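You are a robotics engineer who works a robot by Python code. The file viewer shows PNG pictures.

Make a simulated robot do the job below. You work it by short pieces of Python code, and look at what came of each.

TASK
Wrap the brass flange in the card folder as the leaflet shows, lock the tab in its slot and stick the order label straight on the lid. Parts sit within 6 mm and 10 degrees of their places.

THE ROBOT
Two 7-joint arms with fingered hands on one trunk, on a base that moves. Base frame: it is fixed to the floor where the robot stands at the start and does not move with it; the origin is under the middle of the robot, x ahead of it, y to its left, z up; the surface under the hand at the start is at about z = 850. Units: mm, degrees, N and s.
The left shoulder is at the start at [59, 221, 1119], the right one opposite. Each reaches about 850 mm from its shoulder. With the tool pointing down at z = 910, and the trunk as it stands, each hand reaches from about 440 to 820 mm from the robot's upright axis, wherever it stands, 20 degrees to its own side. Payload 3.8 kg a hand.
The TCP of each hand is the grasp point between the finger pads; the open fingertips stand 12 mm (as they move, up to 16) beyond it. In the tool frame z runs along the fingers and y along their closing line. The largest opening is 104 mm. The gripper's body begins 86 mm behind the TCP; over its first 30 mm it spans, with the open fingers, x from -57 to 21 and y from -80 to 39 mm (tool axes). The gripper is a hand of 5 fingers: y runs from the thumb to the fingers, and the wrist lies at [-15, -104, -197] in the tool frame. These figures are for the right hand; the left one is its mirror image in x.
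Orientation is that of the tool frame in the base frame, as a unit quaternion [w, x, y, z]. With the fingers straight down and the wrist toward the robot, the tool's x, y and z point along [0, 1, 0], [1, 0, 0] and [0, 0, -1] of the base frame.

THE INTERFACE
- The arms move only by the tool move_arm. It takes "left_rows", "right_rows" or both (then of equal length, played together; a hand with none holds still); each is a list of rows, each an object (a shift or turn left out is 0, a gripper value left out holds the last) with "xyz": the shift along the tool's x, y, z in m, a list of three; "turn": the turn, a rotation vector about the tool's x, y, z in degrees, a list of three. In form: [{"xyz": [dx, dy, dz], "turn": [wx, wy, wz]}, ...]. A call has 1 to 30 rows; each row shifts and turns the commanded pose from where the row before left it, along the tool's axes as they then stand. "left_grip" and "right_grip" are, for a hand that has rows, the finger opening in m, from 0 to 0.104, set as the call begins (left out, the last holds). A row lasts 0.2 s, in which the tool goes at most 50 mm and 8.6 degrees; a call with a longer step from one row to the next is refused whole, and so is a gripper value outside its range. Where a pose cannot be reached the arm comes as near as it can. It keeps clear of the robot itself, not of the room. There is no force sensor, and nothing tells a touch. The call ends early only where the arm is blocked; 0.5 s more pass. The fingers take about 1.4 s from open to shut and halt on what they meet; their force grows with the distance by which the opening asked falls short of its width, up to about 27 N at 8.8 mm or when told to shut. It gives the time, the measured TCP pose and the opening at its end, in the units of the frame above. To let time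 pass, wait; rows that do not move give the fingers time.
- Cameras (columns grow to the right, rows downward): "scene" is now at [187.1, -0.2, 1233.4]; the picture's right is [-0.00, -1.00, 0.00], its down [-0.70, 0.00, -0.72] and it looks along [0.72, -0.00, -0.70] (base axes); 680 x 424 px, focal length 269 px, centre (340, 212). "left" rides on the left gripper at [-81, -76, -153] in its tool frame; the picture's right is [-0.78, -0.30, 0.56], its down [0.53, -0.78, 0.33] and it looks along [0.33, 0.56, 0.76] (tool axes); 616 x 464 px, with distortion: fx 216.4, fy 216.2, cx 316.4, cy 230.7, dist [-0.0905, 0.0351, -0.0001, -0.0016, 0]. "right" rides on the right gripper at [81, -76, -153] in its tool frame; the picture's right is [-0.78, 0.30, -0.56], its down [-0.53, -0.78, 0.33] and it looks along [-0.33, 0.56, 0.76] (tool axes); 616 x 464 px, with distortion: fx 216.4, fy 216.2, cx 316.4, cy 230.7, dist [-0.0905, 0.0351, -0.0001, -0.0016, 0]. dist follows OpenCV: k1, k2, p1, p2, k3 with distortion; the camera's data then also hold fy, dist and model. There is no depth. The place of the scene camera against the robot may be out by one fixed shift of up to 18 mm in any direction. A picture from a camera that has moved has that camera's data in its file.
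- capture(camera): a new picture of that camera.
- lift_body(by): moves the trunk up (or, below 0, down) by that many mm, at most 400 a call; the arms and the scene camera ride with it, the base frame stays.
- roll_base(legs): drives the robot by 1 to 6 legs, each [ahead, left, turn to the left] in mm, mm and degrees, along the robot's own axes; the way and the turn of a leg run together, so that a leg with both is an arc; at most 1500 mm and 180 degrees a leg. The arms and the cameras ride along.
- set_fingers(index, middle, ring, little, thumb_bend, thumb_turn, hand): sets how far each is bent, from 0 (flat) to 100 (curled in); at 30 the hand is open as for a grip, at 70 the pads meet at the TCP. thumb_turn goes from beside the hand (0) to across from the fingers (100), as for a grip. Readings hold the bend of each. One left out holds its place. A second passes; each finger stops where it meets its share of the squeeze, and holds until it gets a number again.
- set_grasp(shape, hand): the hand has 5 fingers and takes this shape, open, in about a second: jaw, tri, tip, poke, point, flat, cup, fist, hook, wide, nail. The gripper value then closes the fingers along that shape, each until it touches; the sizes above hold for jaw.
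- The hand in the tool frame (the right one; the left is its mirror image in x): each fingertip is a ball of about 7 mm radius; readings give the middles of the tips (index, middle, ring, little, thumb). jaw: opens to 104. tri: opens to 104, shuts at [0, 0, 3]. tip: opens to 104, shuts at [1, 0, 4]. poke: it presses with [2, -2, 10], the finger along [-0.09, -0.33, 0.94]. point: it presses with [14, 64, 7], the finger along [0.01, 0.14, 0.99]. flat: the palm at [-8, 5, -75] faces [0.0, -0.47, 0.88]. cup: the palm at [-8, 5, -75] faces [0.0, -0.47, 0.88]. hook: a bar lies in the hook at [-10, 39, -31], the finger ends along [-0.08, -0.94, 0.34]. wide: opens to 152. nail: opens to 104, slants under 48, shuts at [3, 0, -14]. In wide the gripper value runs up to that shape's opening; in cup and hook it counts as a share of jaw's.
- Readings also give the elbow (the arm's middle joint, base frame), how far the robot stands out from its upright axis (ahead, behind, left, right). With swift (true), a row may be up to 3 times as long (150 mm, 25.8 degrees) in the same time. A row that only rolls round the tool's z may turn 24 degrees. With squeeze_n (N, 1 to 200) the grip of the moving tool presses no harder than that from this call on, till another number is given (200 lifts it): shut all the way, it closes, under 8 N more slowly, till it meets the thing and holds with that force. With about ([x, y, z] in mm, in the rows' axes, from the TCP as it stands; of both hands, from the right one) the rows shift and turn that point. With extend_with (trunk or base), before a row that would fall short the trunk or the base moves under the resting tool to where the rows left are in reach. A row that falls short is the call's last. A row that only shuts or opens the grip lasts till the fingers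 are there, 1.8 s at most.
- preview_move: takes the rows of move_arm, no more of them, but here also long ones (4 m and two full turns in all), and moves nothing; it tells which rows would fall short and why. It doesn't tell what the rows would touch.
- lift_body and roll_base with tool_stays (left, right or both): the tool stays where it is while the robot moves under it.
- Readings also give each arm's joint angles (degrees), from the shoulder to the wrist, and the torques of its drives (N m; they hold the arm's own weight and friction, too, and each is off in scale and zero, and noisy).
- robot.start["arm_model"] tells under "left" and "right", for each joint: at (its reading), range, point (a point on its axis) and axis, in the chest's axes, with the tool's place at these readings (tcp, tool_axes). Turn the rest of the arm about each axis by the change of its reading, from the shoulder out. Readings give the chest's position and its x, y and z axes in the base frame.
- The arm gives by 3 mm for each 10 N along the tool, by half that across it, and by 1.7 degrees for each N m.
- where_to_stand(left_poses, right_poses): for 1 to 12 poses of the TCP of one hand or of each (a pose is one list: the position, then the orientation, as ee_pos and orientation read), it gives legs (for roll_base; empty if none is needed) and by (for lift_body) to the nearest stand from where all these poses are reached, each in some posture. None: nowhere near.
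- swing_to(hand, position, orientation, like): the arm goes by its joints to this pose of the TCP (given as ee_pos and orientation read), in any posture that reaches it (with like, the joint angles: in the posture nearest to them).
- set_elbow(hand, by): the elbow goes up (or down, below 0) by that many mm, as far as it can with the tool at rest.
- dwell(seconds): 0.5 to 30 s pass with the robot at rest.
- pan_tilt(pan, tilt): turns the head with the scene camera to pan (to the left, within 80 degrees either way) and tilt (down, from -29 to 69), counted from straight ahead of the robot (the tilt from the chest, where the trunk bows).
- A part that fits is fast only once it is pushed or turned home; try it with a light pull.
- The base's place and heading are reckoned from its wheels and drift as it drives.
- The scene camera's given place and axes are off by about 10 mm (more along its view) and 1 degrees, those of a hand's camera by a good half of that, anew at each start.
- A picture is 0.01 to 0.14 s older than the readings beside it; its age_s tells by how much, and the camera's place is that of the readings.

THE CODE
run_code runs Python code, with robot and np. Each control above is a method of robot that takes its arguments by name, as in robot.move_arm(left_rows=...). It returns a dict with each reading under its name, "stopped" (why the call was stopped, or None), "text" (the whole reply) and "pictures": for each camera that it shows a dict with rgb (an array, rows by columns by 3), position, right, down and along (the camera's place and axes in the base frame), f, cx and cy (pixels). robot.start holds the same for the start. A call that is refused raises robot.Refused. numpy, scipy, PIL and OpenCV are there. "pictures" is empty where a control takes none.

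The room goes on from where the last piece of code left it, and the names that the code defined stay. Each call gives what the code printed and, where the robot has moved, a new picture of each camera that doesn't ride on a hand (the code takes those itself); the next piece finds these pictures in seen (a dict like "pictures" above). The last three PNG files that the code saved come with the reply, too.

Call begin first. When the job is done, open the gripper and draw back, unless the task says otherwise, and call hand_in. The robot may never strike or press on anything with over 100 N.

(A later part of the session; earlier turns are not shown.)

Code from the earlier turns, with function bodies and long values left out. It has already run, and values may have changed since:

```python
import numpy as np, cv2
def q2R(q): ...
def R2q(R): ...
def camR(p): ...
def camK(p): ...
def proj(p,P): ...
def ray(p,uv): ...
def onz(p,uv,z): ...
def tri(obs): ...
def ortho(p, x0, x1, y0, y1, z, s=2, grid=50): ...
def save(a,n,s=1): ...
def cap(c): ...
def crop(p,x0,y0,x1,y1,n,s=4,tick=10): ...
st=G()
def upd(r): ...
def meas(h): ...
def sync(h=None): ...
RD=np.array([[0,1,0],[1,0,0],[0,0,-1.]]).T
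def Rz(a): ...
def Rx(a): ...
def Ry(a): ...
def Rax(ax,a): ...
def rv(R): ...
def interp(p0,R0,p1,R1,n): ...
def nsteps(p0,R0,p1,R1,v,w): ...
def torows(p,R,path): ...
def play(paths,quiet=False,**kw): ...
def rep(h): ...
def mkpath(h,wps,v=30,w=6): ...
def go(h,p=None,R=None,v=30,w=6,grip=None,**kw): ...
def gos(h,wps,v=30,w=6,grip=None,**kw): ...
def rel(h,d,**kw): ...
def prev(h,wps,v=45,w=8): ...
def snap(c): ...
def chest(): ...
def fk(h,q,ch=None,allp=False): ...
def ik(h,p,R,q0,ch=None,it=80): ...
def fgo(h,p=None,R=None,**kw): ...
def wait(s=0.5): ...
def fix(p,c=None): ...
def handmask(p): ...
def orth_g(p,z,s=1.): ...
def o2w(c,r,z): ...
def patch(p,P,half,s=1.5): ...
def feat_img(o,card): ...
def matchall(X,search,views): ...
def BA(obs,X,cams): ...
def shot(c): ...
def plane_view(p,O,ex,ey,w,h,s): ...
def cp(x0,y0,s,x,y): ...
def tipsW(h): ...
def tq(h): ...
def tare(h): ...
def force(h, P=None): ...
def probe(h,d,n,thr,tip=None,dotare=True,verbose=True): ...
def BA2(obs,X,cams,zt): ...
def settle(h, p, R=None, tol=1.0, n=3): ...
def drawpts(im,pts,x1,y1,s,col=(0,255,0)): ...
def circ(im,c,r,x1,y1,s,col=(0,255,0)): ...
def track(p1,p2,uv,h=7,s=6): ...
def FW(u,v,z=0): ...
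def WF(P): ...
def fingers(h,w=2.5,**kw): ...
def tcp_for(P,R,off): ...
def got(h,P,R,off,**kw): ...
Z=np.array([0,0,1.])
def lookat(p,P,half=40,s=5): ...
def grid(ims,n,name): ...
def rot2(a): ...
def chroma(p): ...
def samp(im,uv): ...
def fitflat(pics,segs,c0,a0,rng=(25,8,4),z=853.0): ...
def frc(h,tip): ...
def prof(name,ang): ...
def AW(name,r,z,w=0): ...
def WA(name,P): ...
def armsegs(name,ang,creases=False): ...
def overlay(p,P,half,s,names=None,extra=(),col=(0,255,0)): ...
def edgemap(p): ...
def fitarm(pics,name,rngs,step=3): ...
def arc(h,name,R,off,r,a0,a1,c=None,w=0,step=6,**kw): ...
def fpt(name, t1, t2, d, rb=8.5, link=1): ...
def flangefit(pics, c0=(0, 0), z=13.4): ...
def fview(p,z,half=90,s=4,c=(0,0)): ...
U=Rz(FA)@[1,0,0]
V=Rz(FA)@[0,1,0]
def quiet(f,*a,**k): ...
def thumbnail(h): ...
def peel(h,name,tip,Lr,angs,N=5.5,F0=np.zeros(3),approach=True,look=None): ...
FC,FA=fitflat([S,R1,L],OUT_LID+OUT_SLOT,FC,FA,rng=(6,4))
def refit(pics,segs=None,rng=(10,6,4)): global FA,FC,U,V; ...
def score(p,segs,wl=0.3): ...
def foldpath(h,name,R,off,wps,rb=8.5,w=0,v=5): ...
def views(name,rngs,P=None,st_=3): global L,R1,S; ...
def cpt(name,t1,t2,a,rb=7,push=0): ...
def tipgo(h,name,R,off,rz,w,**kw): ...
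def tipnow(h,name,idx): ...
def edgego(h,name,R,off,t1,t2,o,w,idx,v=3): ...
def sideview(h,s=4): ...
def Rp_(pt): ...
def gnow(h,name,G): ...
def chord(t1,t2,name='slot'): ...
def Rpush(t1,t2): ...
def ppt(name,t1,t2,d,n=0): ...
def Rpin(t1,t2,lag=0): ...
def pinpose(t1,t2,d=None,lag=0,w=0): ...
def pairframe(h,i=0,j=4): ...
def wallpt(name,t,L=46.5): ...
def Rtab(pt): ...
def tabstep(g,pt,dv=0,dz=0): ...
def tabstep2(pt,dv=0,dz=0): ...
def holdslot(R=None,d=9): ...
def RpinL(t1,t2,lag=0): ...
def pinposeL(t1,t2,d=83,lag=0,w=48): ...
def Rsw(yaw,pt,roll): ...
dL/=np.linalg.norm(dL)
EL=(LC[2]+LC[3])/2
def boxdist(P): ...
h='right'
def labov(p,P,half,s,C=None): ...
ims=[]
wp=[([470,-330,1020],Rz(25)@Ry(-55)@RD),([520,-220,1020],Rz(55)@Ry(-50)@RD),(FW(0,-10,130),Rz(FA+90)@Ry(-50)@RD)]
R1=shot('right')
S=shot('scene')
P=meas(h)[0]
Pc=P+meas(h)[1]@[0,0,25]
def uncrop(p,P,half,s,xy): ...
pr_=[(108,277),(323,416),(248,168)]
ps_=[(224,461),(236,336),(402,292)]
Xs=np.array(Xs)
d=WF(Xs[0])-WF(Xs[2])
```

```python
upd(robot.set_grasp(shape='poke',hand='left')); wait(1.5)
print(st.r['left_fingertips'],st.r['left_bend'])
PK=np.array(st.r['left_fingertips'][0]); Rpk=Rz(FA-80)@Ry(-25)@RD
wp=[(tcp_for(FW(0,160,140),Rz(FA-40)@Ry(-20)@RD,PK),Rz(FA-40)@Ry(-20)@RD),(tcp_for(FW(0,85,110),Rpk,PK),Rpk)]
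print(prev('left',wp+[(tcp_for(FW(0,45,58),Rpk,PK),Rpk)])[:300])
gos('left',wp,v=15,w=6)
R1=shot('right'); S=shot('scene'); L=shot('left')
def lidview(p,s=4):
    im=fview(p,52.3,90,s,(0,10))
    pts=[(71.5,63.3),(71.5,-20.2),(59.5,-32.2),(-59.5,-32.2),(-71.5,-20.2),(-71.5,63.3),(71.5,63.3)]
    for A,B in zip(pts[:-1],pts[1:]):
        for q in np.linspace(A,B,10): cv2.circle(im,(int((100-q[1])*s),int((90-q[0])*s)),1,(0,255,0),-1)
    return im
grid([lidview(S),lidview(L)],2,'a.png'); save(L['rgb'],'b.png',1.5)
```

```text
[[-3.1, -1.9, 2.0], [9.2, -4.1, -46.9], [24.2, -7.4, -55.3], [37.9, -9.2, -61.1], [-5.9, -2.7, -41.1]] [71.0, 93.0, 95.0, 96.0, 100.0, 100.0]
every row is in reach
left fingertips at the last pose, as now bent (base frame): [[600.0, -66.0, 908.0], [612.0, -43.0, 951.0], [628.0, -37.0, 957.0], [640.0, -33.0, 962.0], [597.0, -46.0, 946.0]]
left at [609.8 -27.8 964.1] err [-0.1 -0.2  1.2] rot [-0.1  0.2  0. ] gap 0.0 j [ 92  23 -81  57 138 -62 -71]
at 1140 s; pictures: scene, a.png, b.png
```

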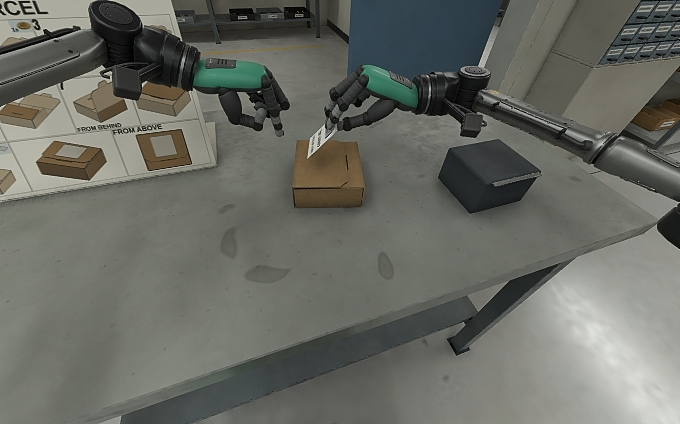

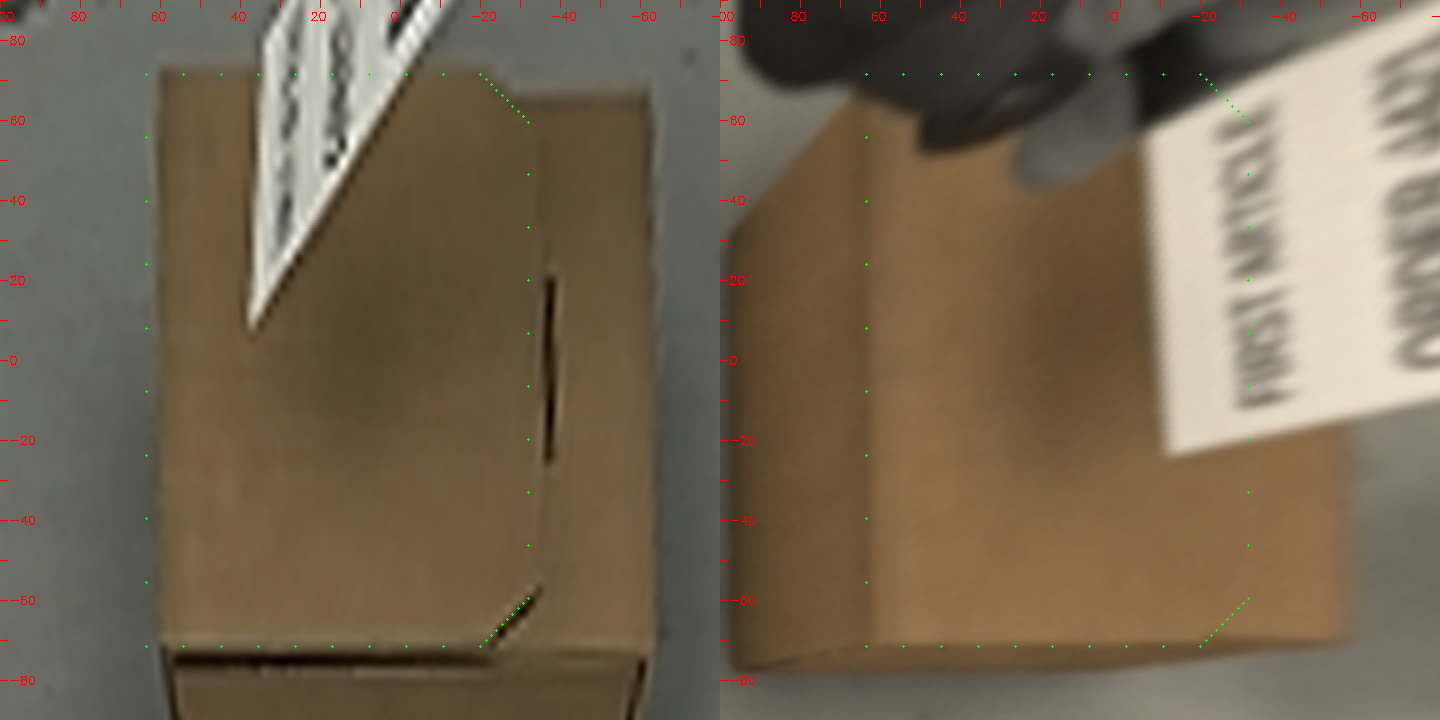

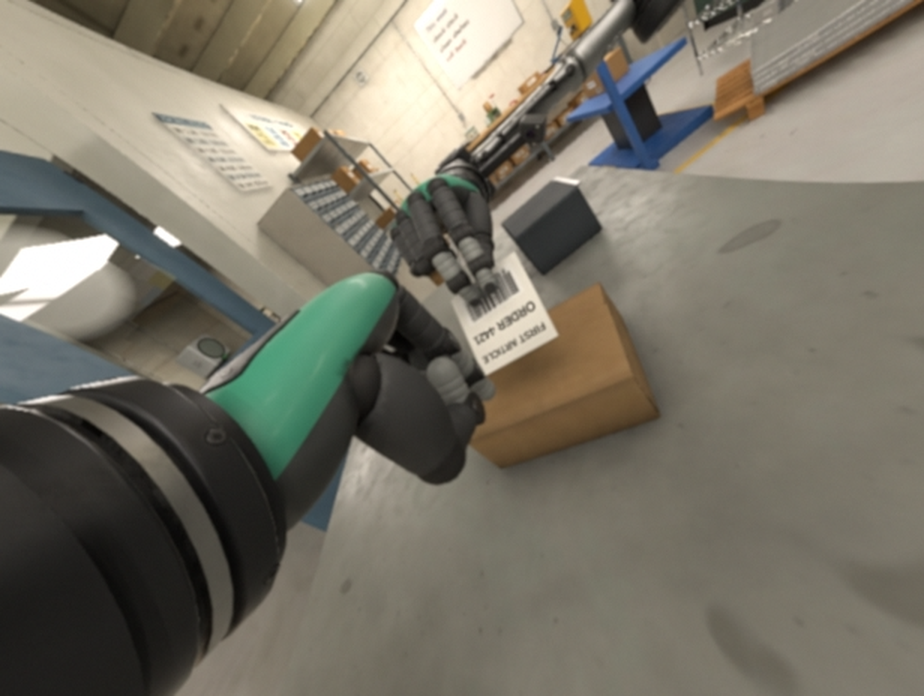

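```python
h='right'
Pm,Rm=meas(h); la,lb,lc=[Rm.T@(X-Pm) for X in Xs]
def unit(v): return v/np.linalg.norm(v)
def labframe(la,lb,lc):
    eu=unit(lb-la); ef=la-lc; ef=unit(ef-eu*(ef@eu)); return np.array([eu,ef,np.cross(eu,ef)]),(la+lb)/2
LT,FE=labframe(la,lb,lc)
def Rlab(inc,dyaw=0):
    f=V*np.cos(np.radians(inc))-Z*np.sin(np.radians(inc)); return Rz(dyaw)@np.array([U,f,np.cross(U,f)]).T@LT
Rp=Rlab(49); GR=np.array([0.7,-2,3.3]); LID=np.array([0.7,13.0]); ZL=52.3
rg=np.linalg.norm(FE-GR); print(rg,FE)
Fw=FW(LID[0],LID[1]+35.5,ZL)
for inc in (49,25,20):
    G=Fw+rg*(-V*np.cos(np.radians(inc))+Z*np.sin(np.radians(inc))); p_=G-Rp@GR
    q,e=ik(h,p_,Rp,st.r['right_joint angles']); _,_,pts,axs=fk(h,q,None,True); wr=p_+Rp@[-15,-104,-197]
    print(inc,WF(wr),round(min(boxdist(wr+(pts[3]-wr)*t) for t in np.linspace(0,1,30))),round(boxdist(p_+Rp@[81,-76,-153])),q.round())
got(h,Fw+Z*7,Rp,FE,v=6,w=2)
R1=shot('right'); S=shot('scene'); L=shot('left')
def labC(Fe,inc,dyaw=0,roll=0,s=35.5):
    M=Rz(FA+dyaw)@Ry(-roll); eu=M@[1,0,0]; f=M@[0,np.cos(np.radians(inc)),-np.sin(np.radians(inc))]
    return np.array([Fe-eu*s,Fe+eu*s,Fe+eu*s-f*2*s,Fe-eu*s-f*2*s])
Pm,Rm=meas(h); C=labC(Pm+Rm@FE,49)
grid([labov(S,FW(0,25,70),42,6,C),labov(L,FW(0,25,70),63,4,C),labov(R1,FW(0,25,70),84,3,C)],3,'a.png')
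```

```text
58.43675072168275 [ 1.8 -7.5 61.5]
49 [  16.5 -206.3  157. ] 85 117 [ 73.  47. -68.  72. -22.  58.  85.]
25 [  16.5 -220.9  137.6] 64 94 [ 71.  47. -67.  71. -21.  60.  82.]
20 [  16.5 -222.9  132.8] 59 91 [ 70.  47. -67.  70. -21.  60.  82.]
right at [ 592.  -101.2  957.8] err [-1.   1.2  1.2] rot [ 0.2  0.2 -0. ] gap 0.0 j [ 73  48 -68  74 -22  57  86]
at 1141 s; pictures: scene, a.png
```

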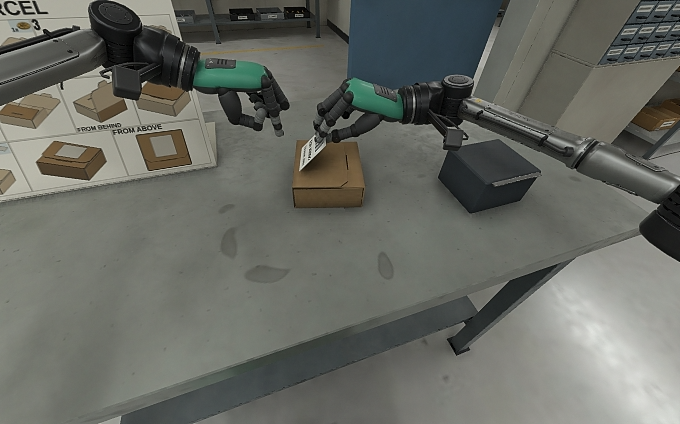

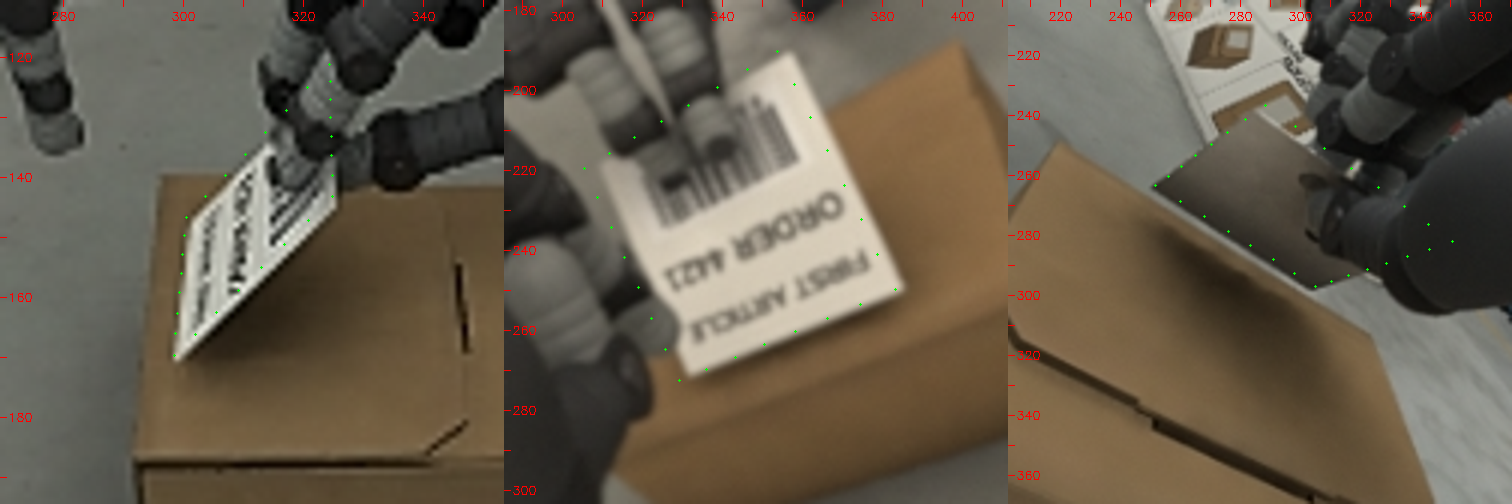

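```python
Pc=FW(0,25,70)
uS=lambda xy:(S,uncrop(S,Pc,42,6,xy)); uL=lambda xy:(L,uncrop(L,Pc,63,4,xy)); uRr=lambda xy:(R1,uncrop(R1,Pc,84,3,xy))
for n,obs in [('lab u-',[uS((174,361)),uL((403,290)),uRr((142,187))]),('lab u+',[uS((189,219)),uL((186,378)),uRr((304,290))]),('lid u-',[uS((137,460)),uRr((52,142))]),('lid u+',[uS((163,175)),uRr((360,335))])]:
    X,e=tri(obs); print(n,WF(X),np.round(e,1))
    if len(obs)==3: print('   S+R',WF(tri([obs[0],obs[2]])[0]))
print('model',[WF(c) for c in C[:2]])
grid([lidview(S),lidview(L)],2,'a.png')
```

```text
lab u- [-37.8  49.5  59. ] [0.5 1.  0.6]
   S+R [-37.2  49.5  59. ]
lab u+ [33.5 48.3 59.3] [1.1 1.4 0.5]
   S+R [34.5 48.6 59.5]
lid u- [-69.6  59.1  50.5] [0.7 0.7]
lid u+ [74.1 59.9 50.8] [0.4 0.4]
model [array([-36.2,  49.6,  60.6]), array([34.8, 49.6, 60.6])]
at 1141 s; pictures: a.png
```

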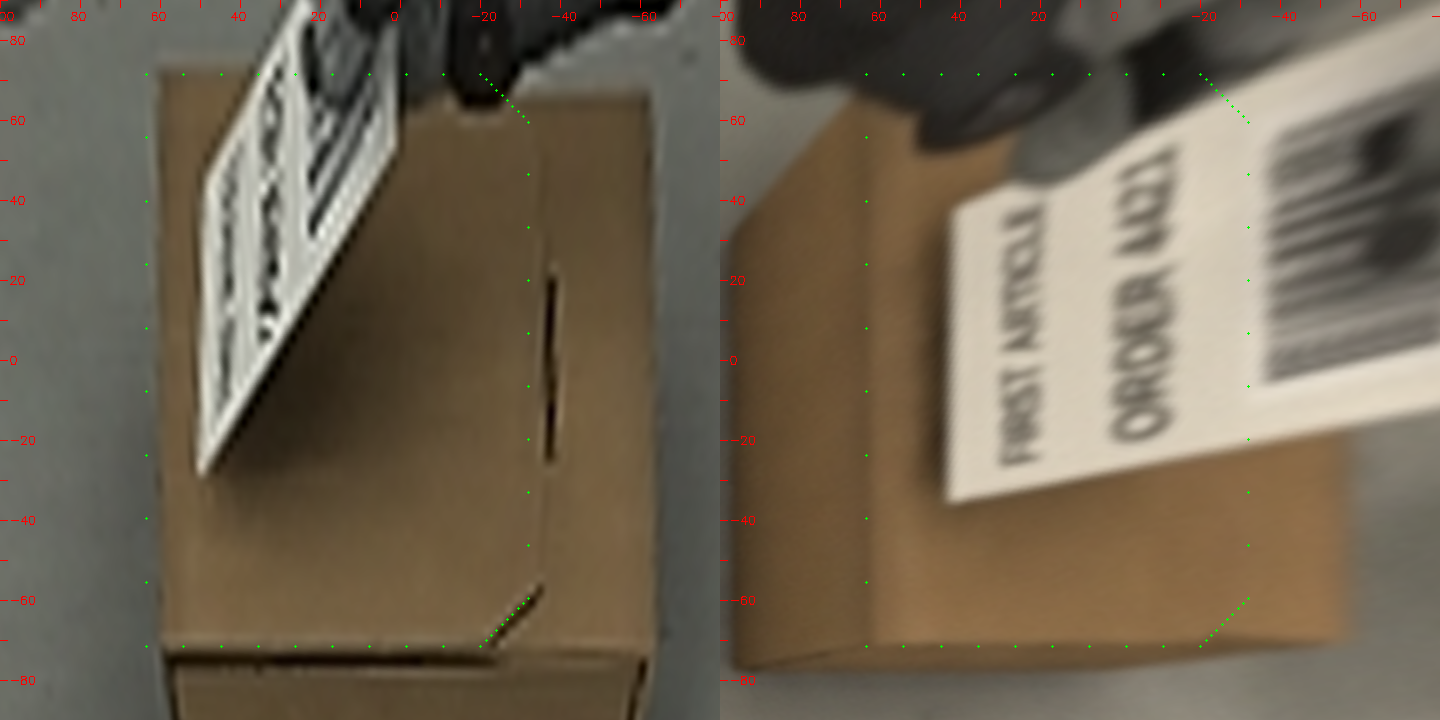

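```python
Rp=Rlab(49,1.0); Fw=FW(2.4,47.8,52.0)
def gotc(h,P,R,off,n=2,v=2):
    got(h,P,R,off,v=v,w=1,quiet=True)
    for k in range(n):
        pm,Rm=meas(h); e=P-(pm+Rm@off)
        if np.linalg.norm(e)<0.9: break
        rel(h,e*.6,quiet=True)
    pm,Rm=meas(h); return pm+Rm@off
print(WF(gotc(h,Fw+Z*2.5,Rp,FE,3)))
ims=[]
G0=Fw+Rp@(GR-FE); d0=G0-Fw; i0=np.degrees(np.arcsin(d0[2]/np.linalg.norm(d0))); print(i0)
bias=st.cmd[h][0]-meas(h)[0]; print(bias)
def Garc(inc): return Fw+Rax(Rz(1.0)@U,(i0-inc))@d0
tare(h)
for inc in (i0,43,37):
    got(h,Garc(inc)+bias*.5,Rp,GR,v=1.5,quiet=True); pm,Rm=meas(h); print(inc,WF(Garc(inc)),WF(pm+Rm@GR),force(h),st.r['right_fingertips'][0],st.r['right_fingertips'][4])
R1=shot('right'); S=shot('scene'); L=shot('left'); C=labC(Fw,37,1.0)
grid([labov(S,Pc,42,6,C),labov(L,Pc,63,4,C),labov(R1,Pc,84,3,C)],3,'a.png'); grid([lidview(S),lidview(L)],2,'b.png')
```

```text
[ 1.8 48.2 54.5]
47.69493530012184
[ 0.4 -0.2  0.3]
47.69493530012184 [ 1.9  8.5 95.2] [ 2.7  9.1 96. ] [ 0.5  0.2 -0. ] [9.1, 5.1, 4.5] [0.2, -7.0, 3.1]
43 [ 2.   5.1 91.9] [ 2.3  5.1 92.6] [0.5 1.1 0.3] [9.1, 5.1, 4.5] [0.2, -7.0, 3.1]
37 [ 2.   1.1 87.2] [ 1.9  0.4 87.7] [ 0.5 -0.2  0.6] [9.1, 5.1, 4.5] [0.2, -7.0, 3.1]
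at 1145 s; pictures: scene, a.png, b.png
```

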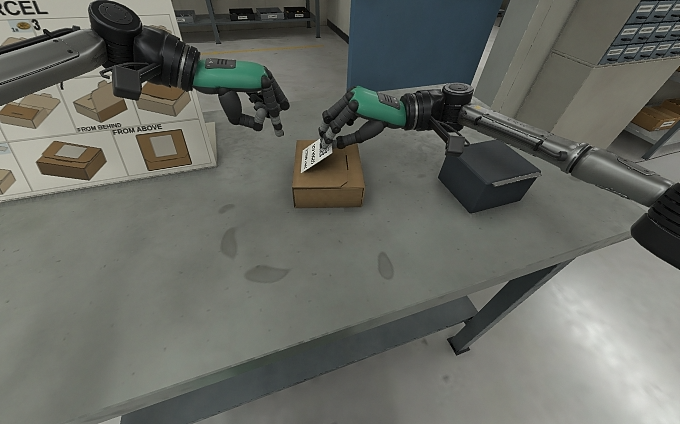

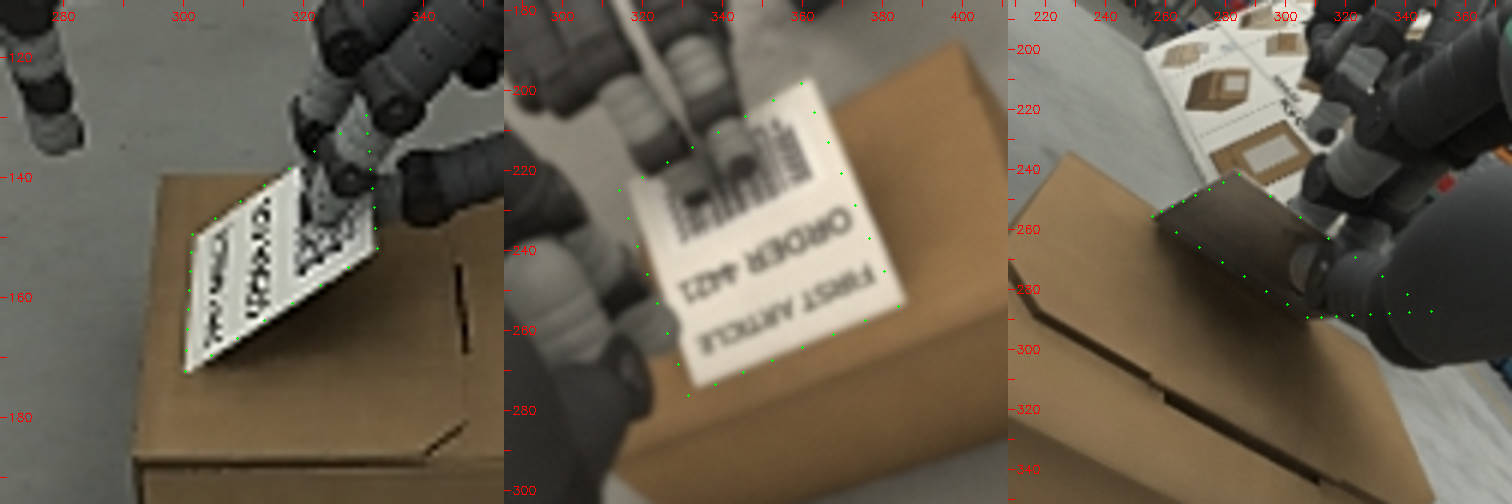

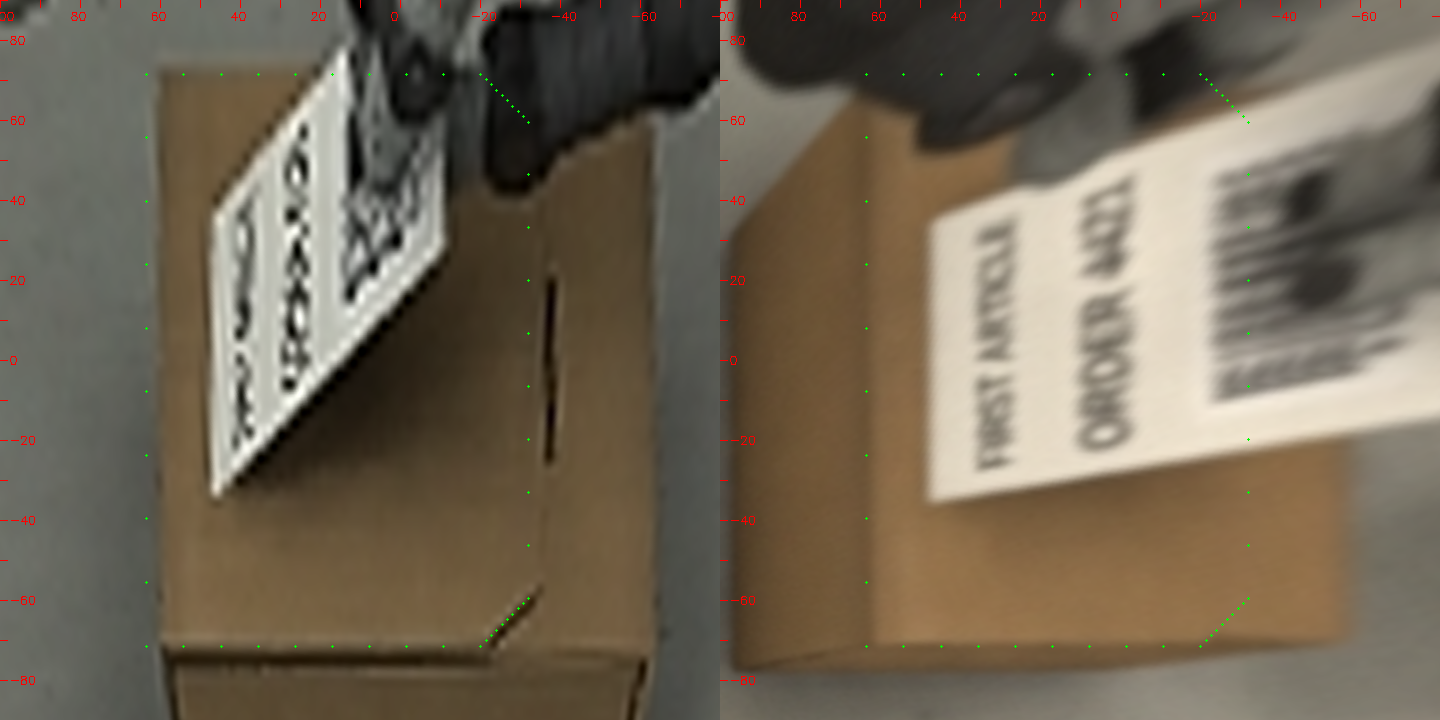

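```python
for inc in (32,28,24.5):
    got(h,Garc(inc)+bias*.5+V*.6,Rp,GR,v=1.5,quiet=True); pm,Rm=meas(h); print(inc,WF(Garc(inc)),WF(pm+Rm@GR),force(h),st.r['right_fingertips'][0],st.r['right_fingertips'][4])
R1=shot('right'); S=shot('scene'); L=shot('left'); C=labC(Fw,24.5,1.0)
grid([labov(S,Pc,42,6,C),labov(L,Pc,63,4,C),labov(R1,Pc,84,3,C)],3,'a.png'); grid([lidview(S),lidview(L)],2,'b.png')
print([WF(t) for t in tipsW(h)[[0,1,4]]])
```

```text
32 [ 2.1 -1.8 83. ] [ 1.3 -2.4 83.7] [ 0.3 -0.1  0.7] [9.1, 5.1, 4.5] [0.2, -7.0, 3.1]
28 [ 2.1 -3.8 79.4] [ 2.  -4.8 79.6] [0.3 0.2 0.7] [9.1, 5.1, 4.5] [0.2, -7.0, 3.1]
24.5 [ 2.1 -5.4 76.2] [ 1.9 -6.2 78.3] [0.8 0.9 0.9] [9.1, 5.1, 4.5] [1.2, -7.8, 3.0]
[array([-7. , -0.9, 82.1]), array([11.4, -1.9, 82.3]), array([  1.9, -10.3,  74.1])]
at 1149 s; pictures: scene, a.png, b.png
```

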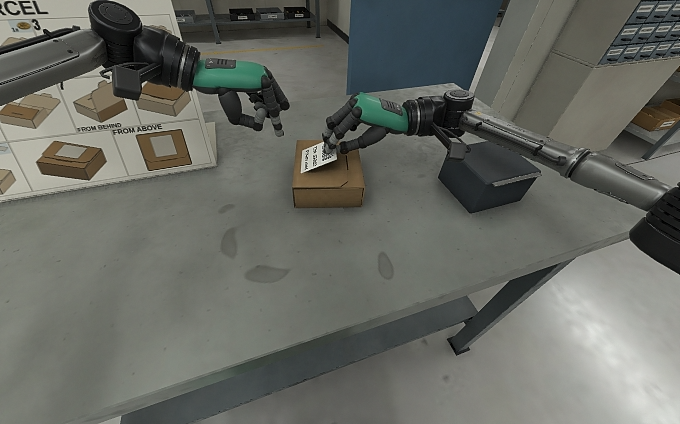

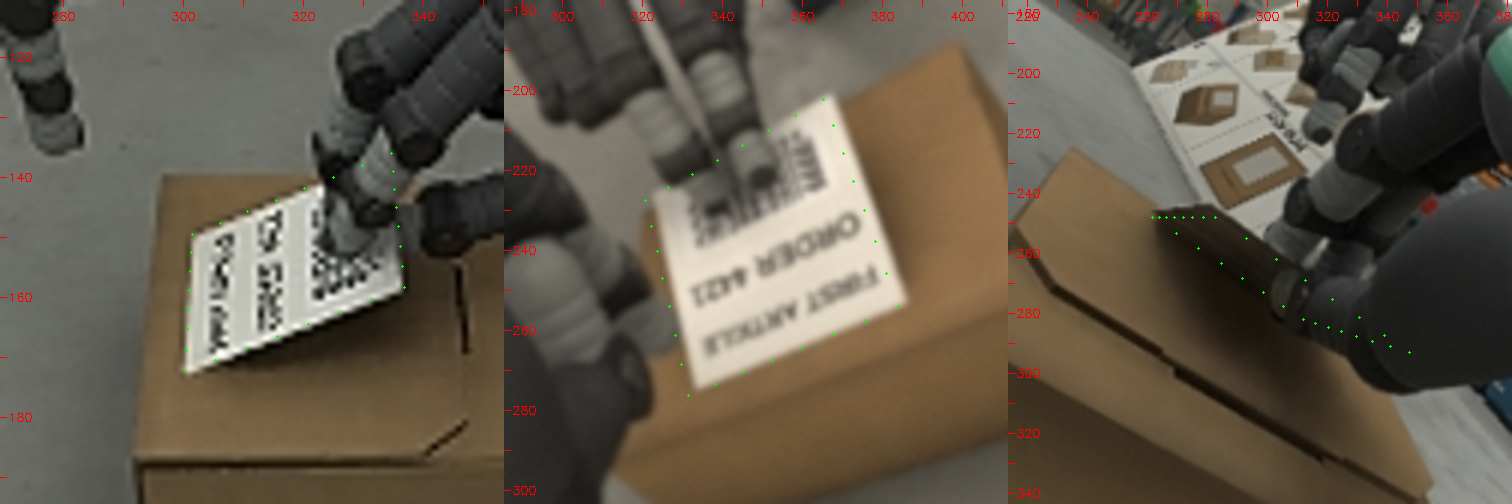

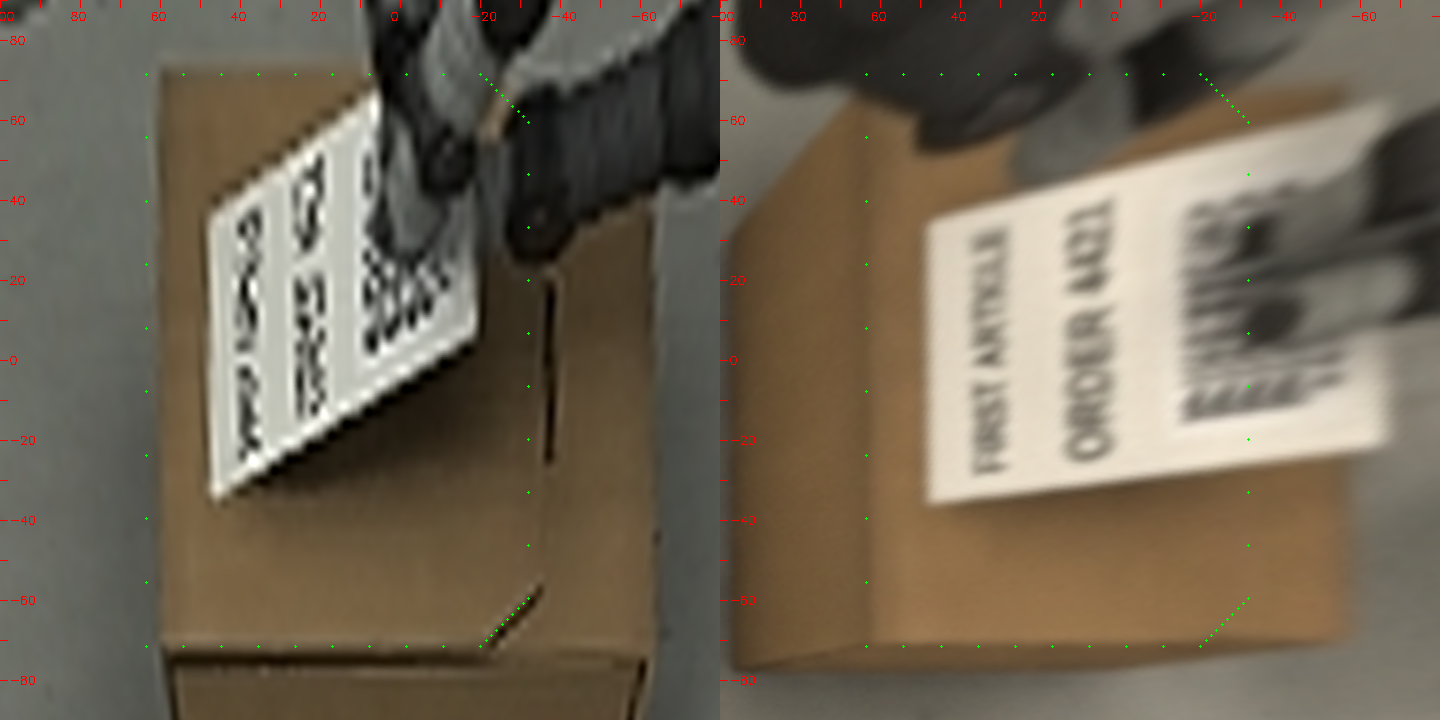

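```python
got('left',FW(0,52,90),Rpk,PK,v=8,quiet=True); print(WF(gotc('left',FW(0.5,42,69),Rpk,PK,2,v=4)))
tare('left')
for i in range(9):
    rel('left',[0,0,-1.3],quiet=True); T=tipsW('left'); F=force('left',T[0]); print(WF(T[0]),F)
    if F[2]>3.5 or WF(T[0])[2]<59: break
R1=shot('right'); S=shot('scene'); L=shot('left')
grid([labov(S,Pc,42,6,C),labov(L,Pc,63,4,C),labov(R1,Pc,84,3,C)],3,'a.png'); grid([lidview(S),lidview(L)],2,'b.png')
```

```text
[ 0.3 40.5 68.3]
[ 2.5 36.8 68.2] [ 0.4 -0.4 -0.6]
[ 1.7 38.2 67.1] [ 0.1 -0.8 -0.7]
[ 2.3 37.5 67.9] [0.3 0.3 1. ]
[ 1.8 37.9 67.5] [0.9 0.5 3.1]
[ 2.5 39.3 66.9] [0.3 1.2 5.4]
at 1155 s; pictures: scene, a.png, b.png
```

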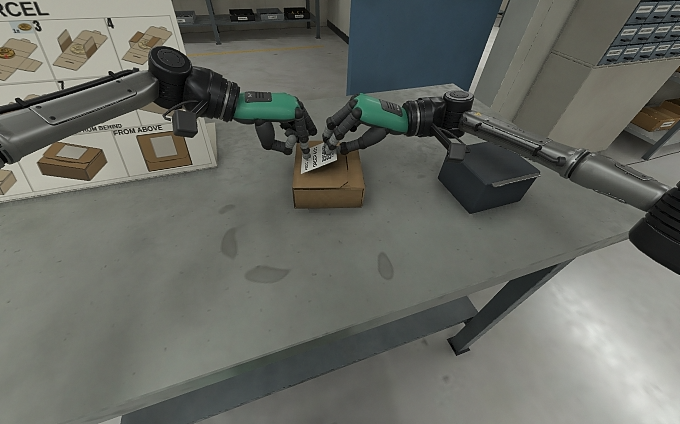

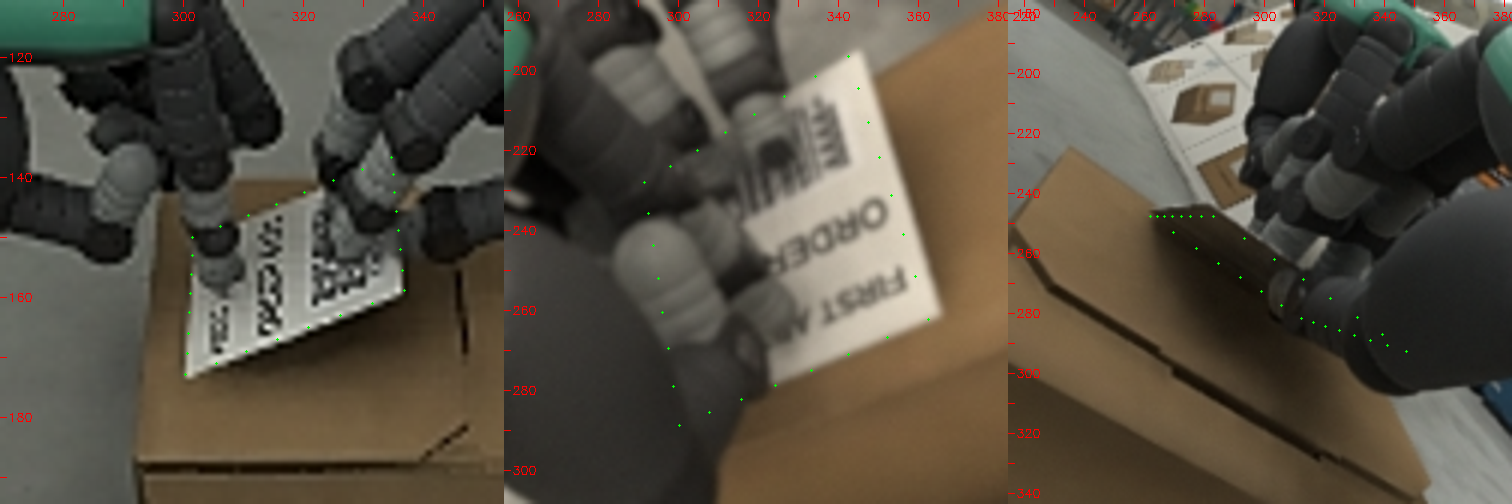

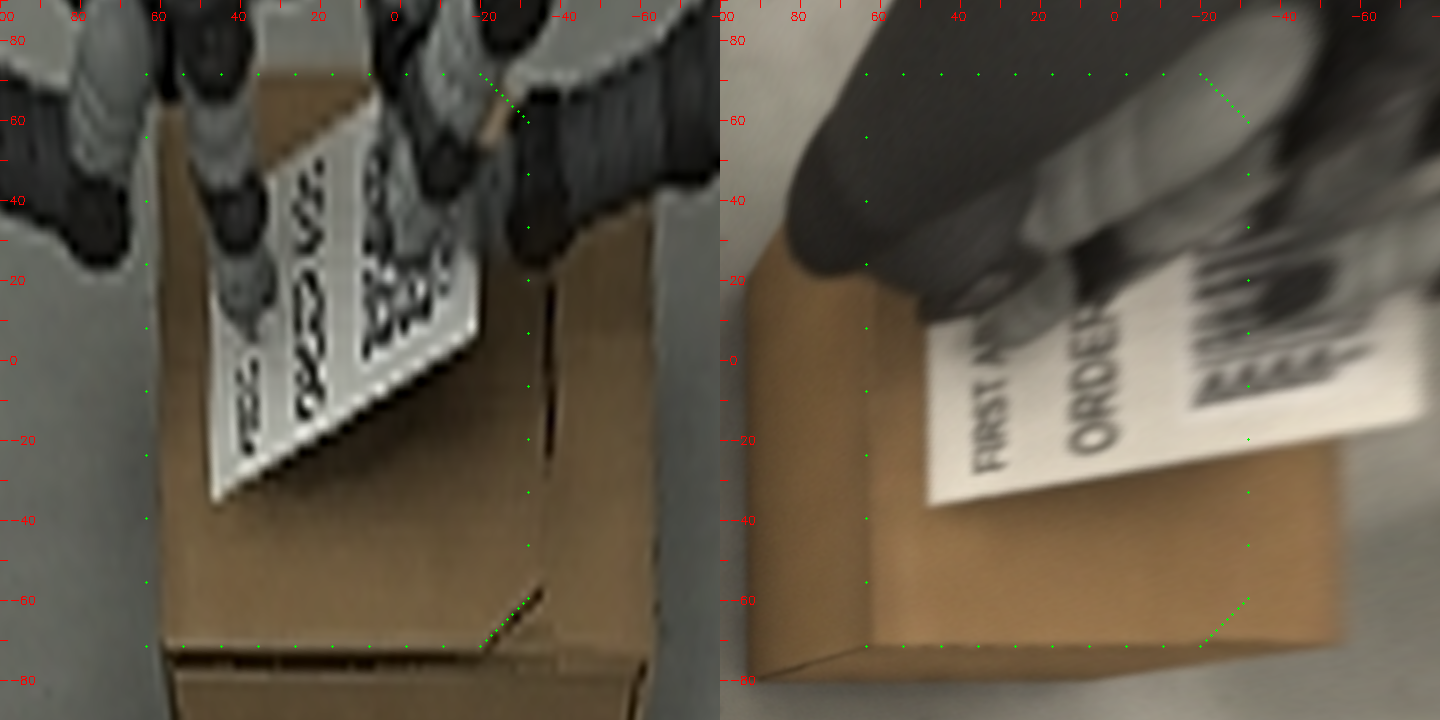

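```python
ims=[]
go('right',grip=9,quiet=True); wait(.5)
rel('left',[0,0,-1],quiet=True); print(WF(tipsW('left')[0]),force('left',tipsW('left')[0]),[WF(t) for t in tipsW('right')[[0,4]]])
ims.append(lidview(shot('scene'),2))
for dv,dz,dl in [(5,0,0.3),(5,0,0.6),(4,0,1.2),(5,0,2.0),(8,2,1.5)]:
    play({'right':mkpath('right',[(st.cmd['right'][0]-V*dv+Z*dz,None)],v=2),'left':mkpath('left',[(st.cmd['left'][0]-Z*dl,None)],v=.5)},quiet=True)
    print(WF(tipsW('left')[0]),force('left',tipsW('left')[0]),[WF(t) for t in tipsW('right')[[0,4]]])
    ims.append(lidview(shot('scene'),2))
grid(ims,3,'a.png')
R1=shot('right'); S=shot('scene'); L=shot('left'); grid([lidview(S),lidview(L)],2,'b.png')
```

```text
[ 1.4 39.2 64.4] [0.4 0.5 4. ] [array([-6.4,  3.3, 84.3]), array([  3.3, -13.7,  67.1])]
[-1.1 42.5 61.7] [0.5 0.4 3.8] [array([-7.1, -0.3, 85.1]), array([  2.5, -17.4,  67.9])]
[-1.1 47.8 61. ] [-0.1  0.6  2. ] [array([-6.6, -5.3, 84.8]), array([  3.8, -22.5,  67. ])]
[-1.2 43.8 60.9] [-0.1  0.4  1.1] [array([ -6.6, -11. ,  85. ]), array([  2.9, -27.1,  67.1])]
[ 2.4 36.3 57.8] [ 0.5 -1.1  2.1] [array([ -7.9, -17. ,  84.9]), array([  2.2, -33.8,  68.4])]
[ 2.4 38.5 58.3] [ 0.6 -0.8  4.8] [array([ -7.3, -24.7,  87.5]), array([  2.8, -41.5,  71. ])]
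at 1163 s; pictures: scene, a.png, b.png
```

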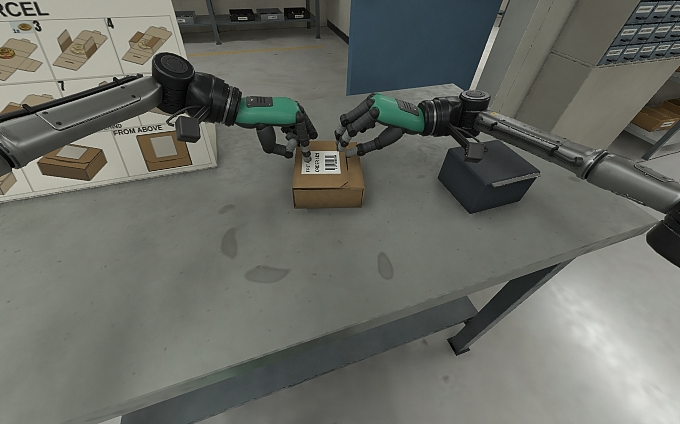

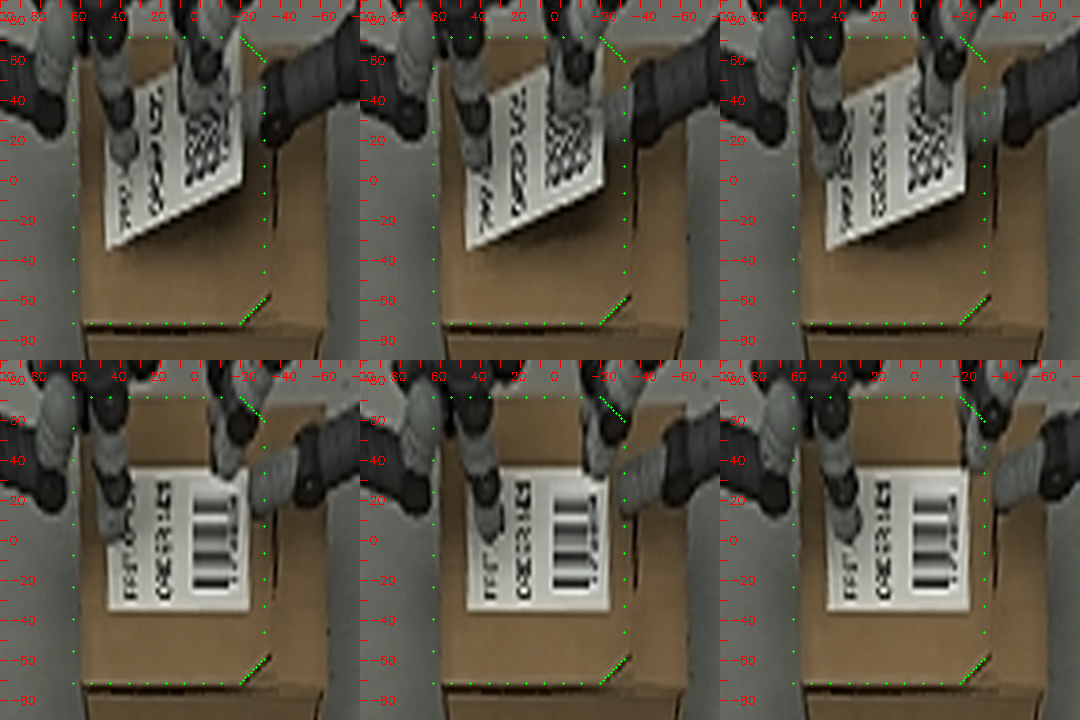

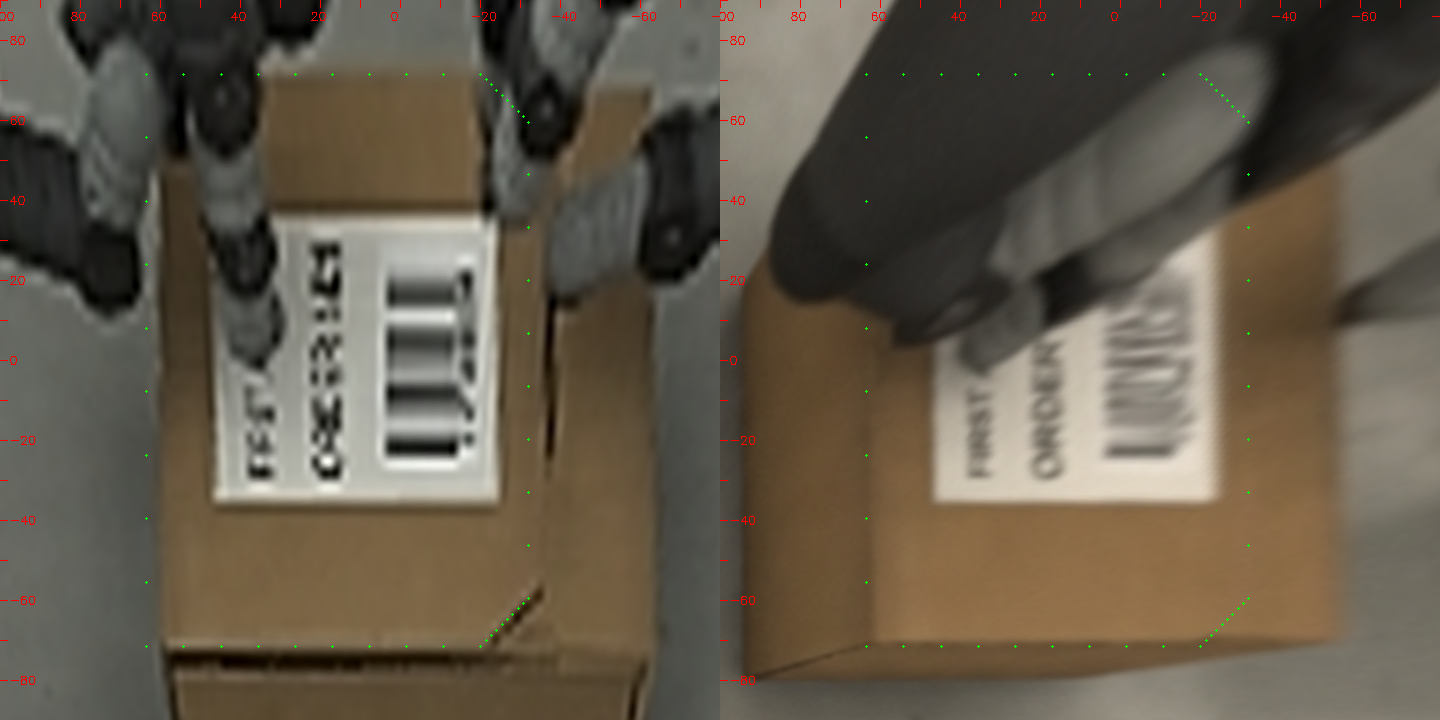

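```python
rel('right',-V*30+Z*70,v=12,quiet=True)
go('right',FW(-40,-170,190),Rz(FA+60)@Ry(-20)@RD,v=15,w=5,quiet=True)
h='left'
def pressat(u,v,thr=10):
    PKn=np.array(st.r['left_fingertips'][0])
    got(h,FW(u,v,72),Rpk,PK,v=8,quiet=True); got(h,FW(u,v,63),Rpk,PK,v=4,quiet=True); tare(h)
    for i in range(10):
        rel(h,[0,0,-2 if i<3 else -1.5],quiet=True); T=tipsW(h); F=force(h,T[0])
        if F[2]>thr: break
    wait(1.5); print((u,v),WF(T[0]),F,i)
    p_=st.cmd[h][0]; rel(h,[0,0,72-WF(p_+Rpk@PK)[2]],v=4,quiet=True)
rel(h,[0,0,16],v=3,quiet=True)
pressat(0.5,13,12)
S=shot('scene'); ims=[lidview(S,3)]
for u,v in [(-25,37),(26,37),(26,-12),(-25,-12)]: pressat(u,v,9)
got(h,FW(-10,110,140),Rpk,PK,v=12,quiet=True)
S=shot('scene'); L=shot('left'); R1=shot('right')
grid([lidview(S,4),lidview(R1,4)],2,'a.png'); save(np.hstack([lookat(L,FW(0,0,40),110,3),lookat(R1,FW(0,0,40),110,3)]),'b.png')
```

```text
(0.5, 13) [ 1.9 11.4 57.5] [ 0.1  3.  14.4] 7
(-25, 37) [-22.9  34.4  57.6] [-0.2  1.6 10. ] 6
(26, 37) [27.9 33.9 58.8] [-0.1  2.8  9.8] 5
(26, -12) [ 27.7 -14.6  57.3] [ 1.1  1.5 11.6] 6
(-25, -12) [-23.3 -16.2  57.7] [-0.4  0.9 12.3] 6
at 1219 s; pictures: scene, a.png, b.png
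```

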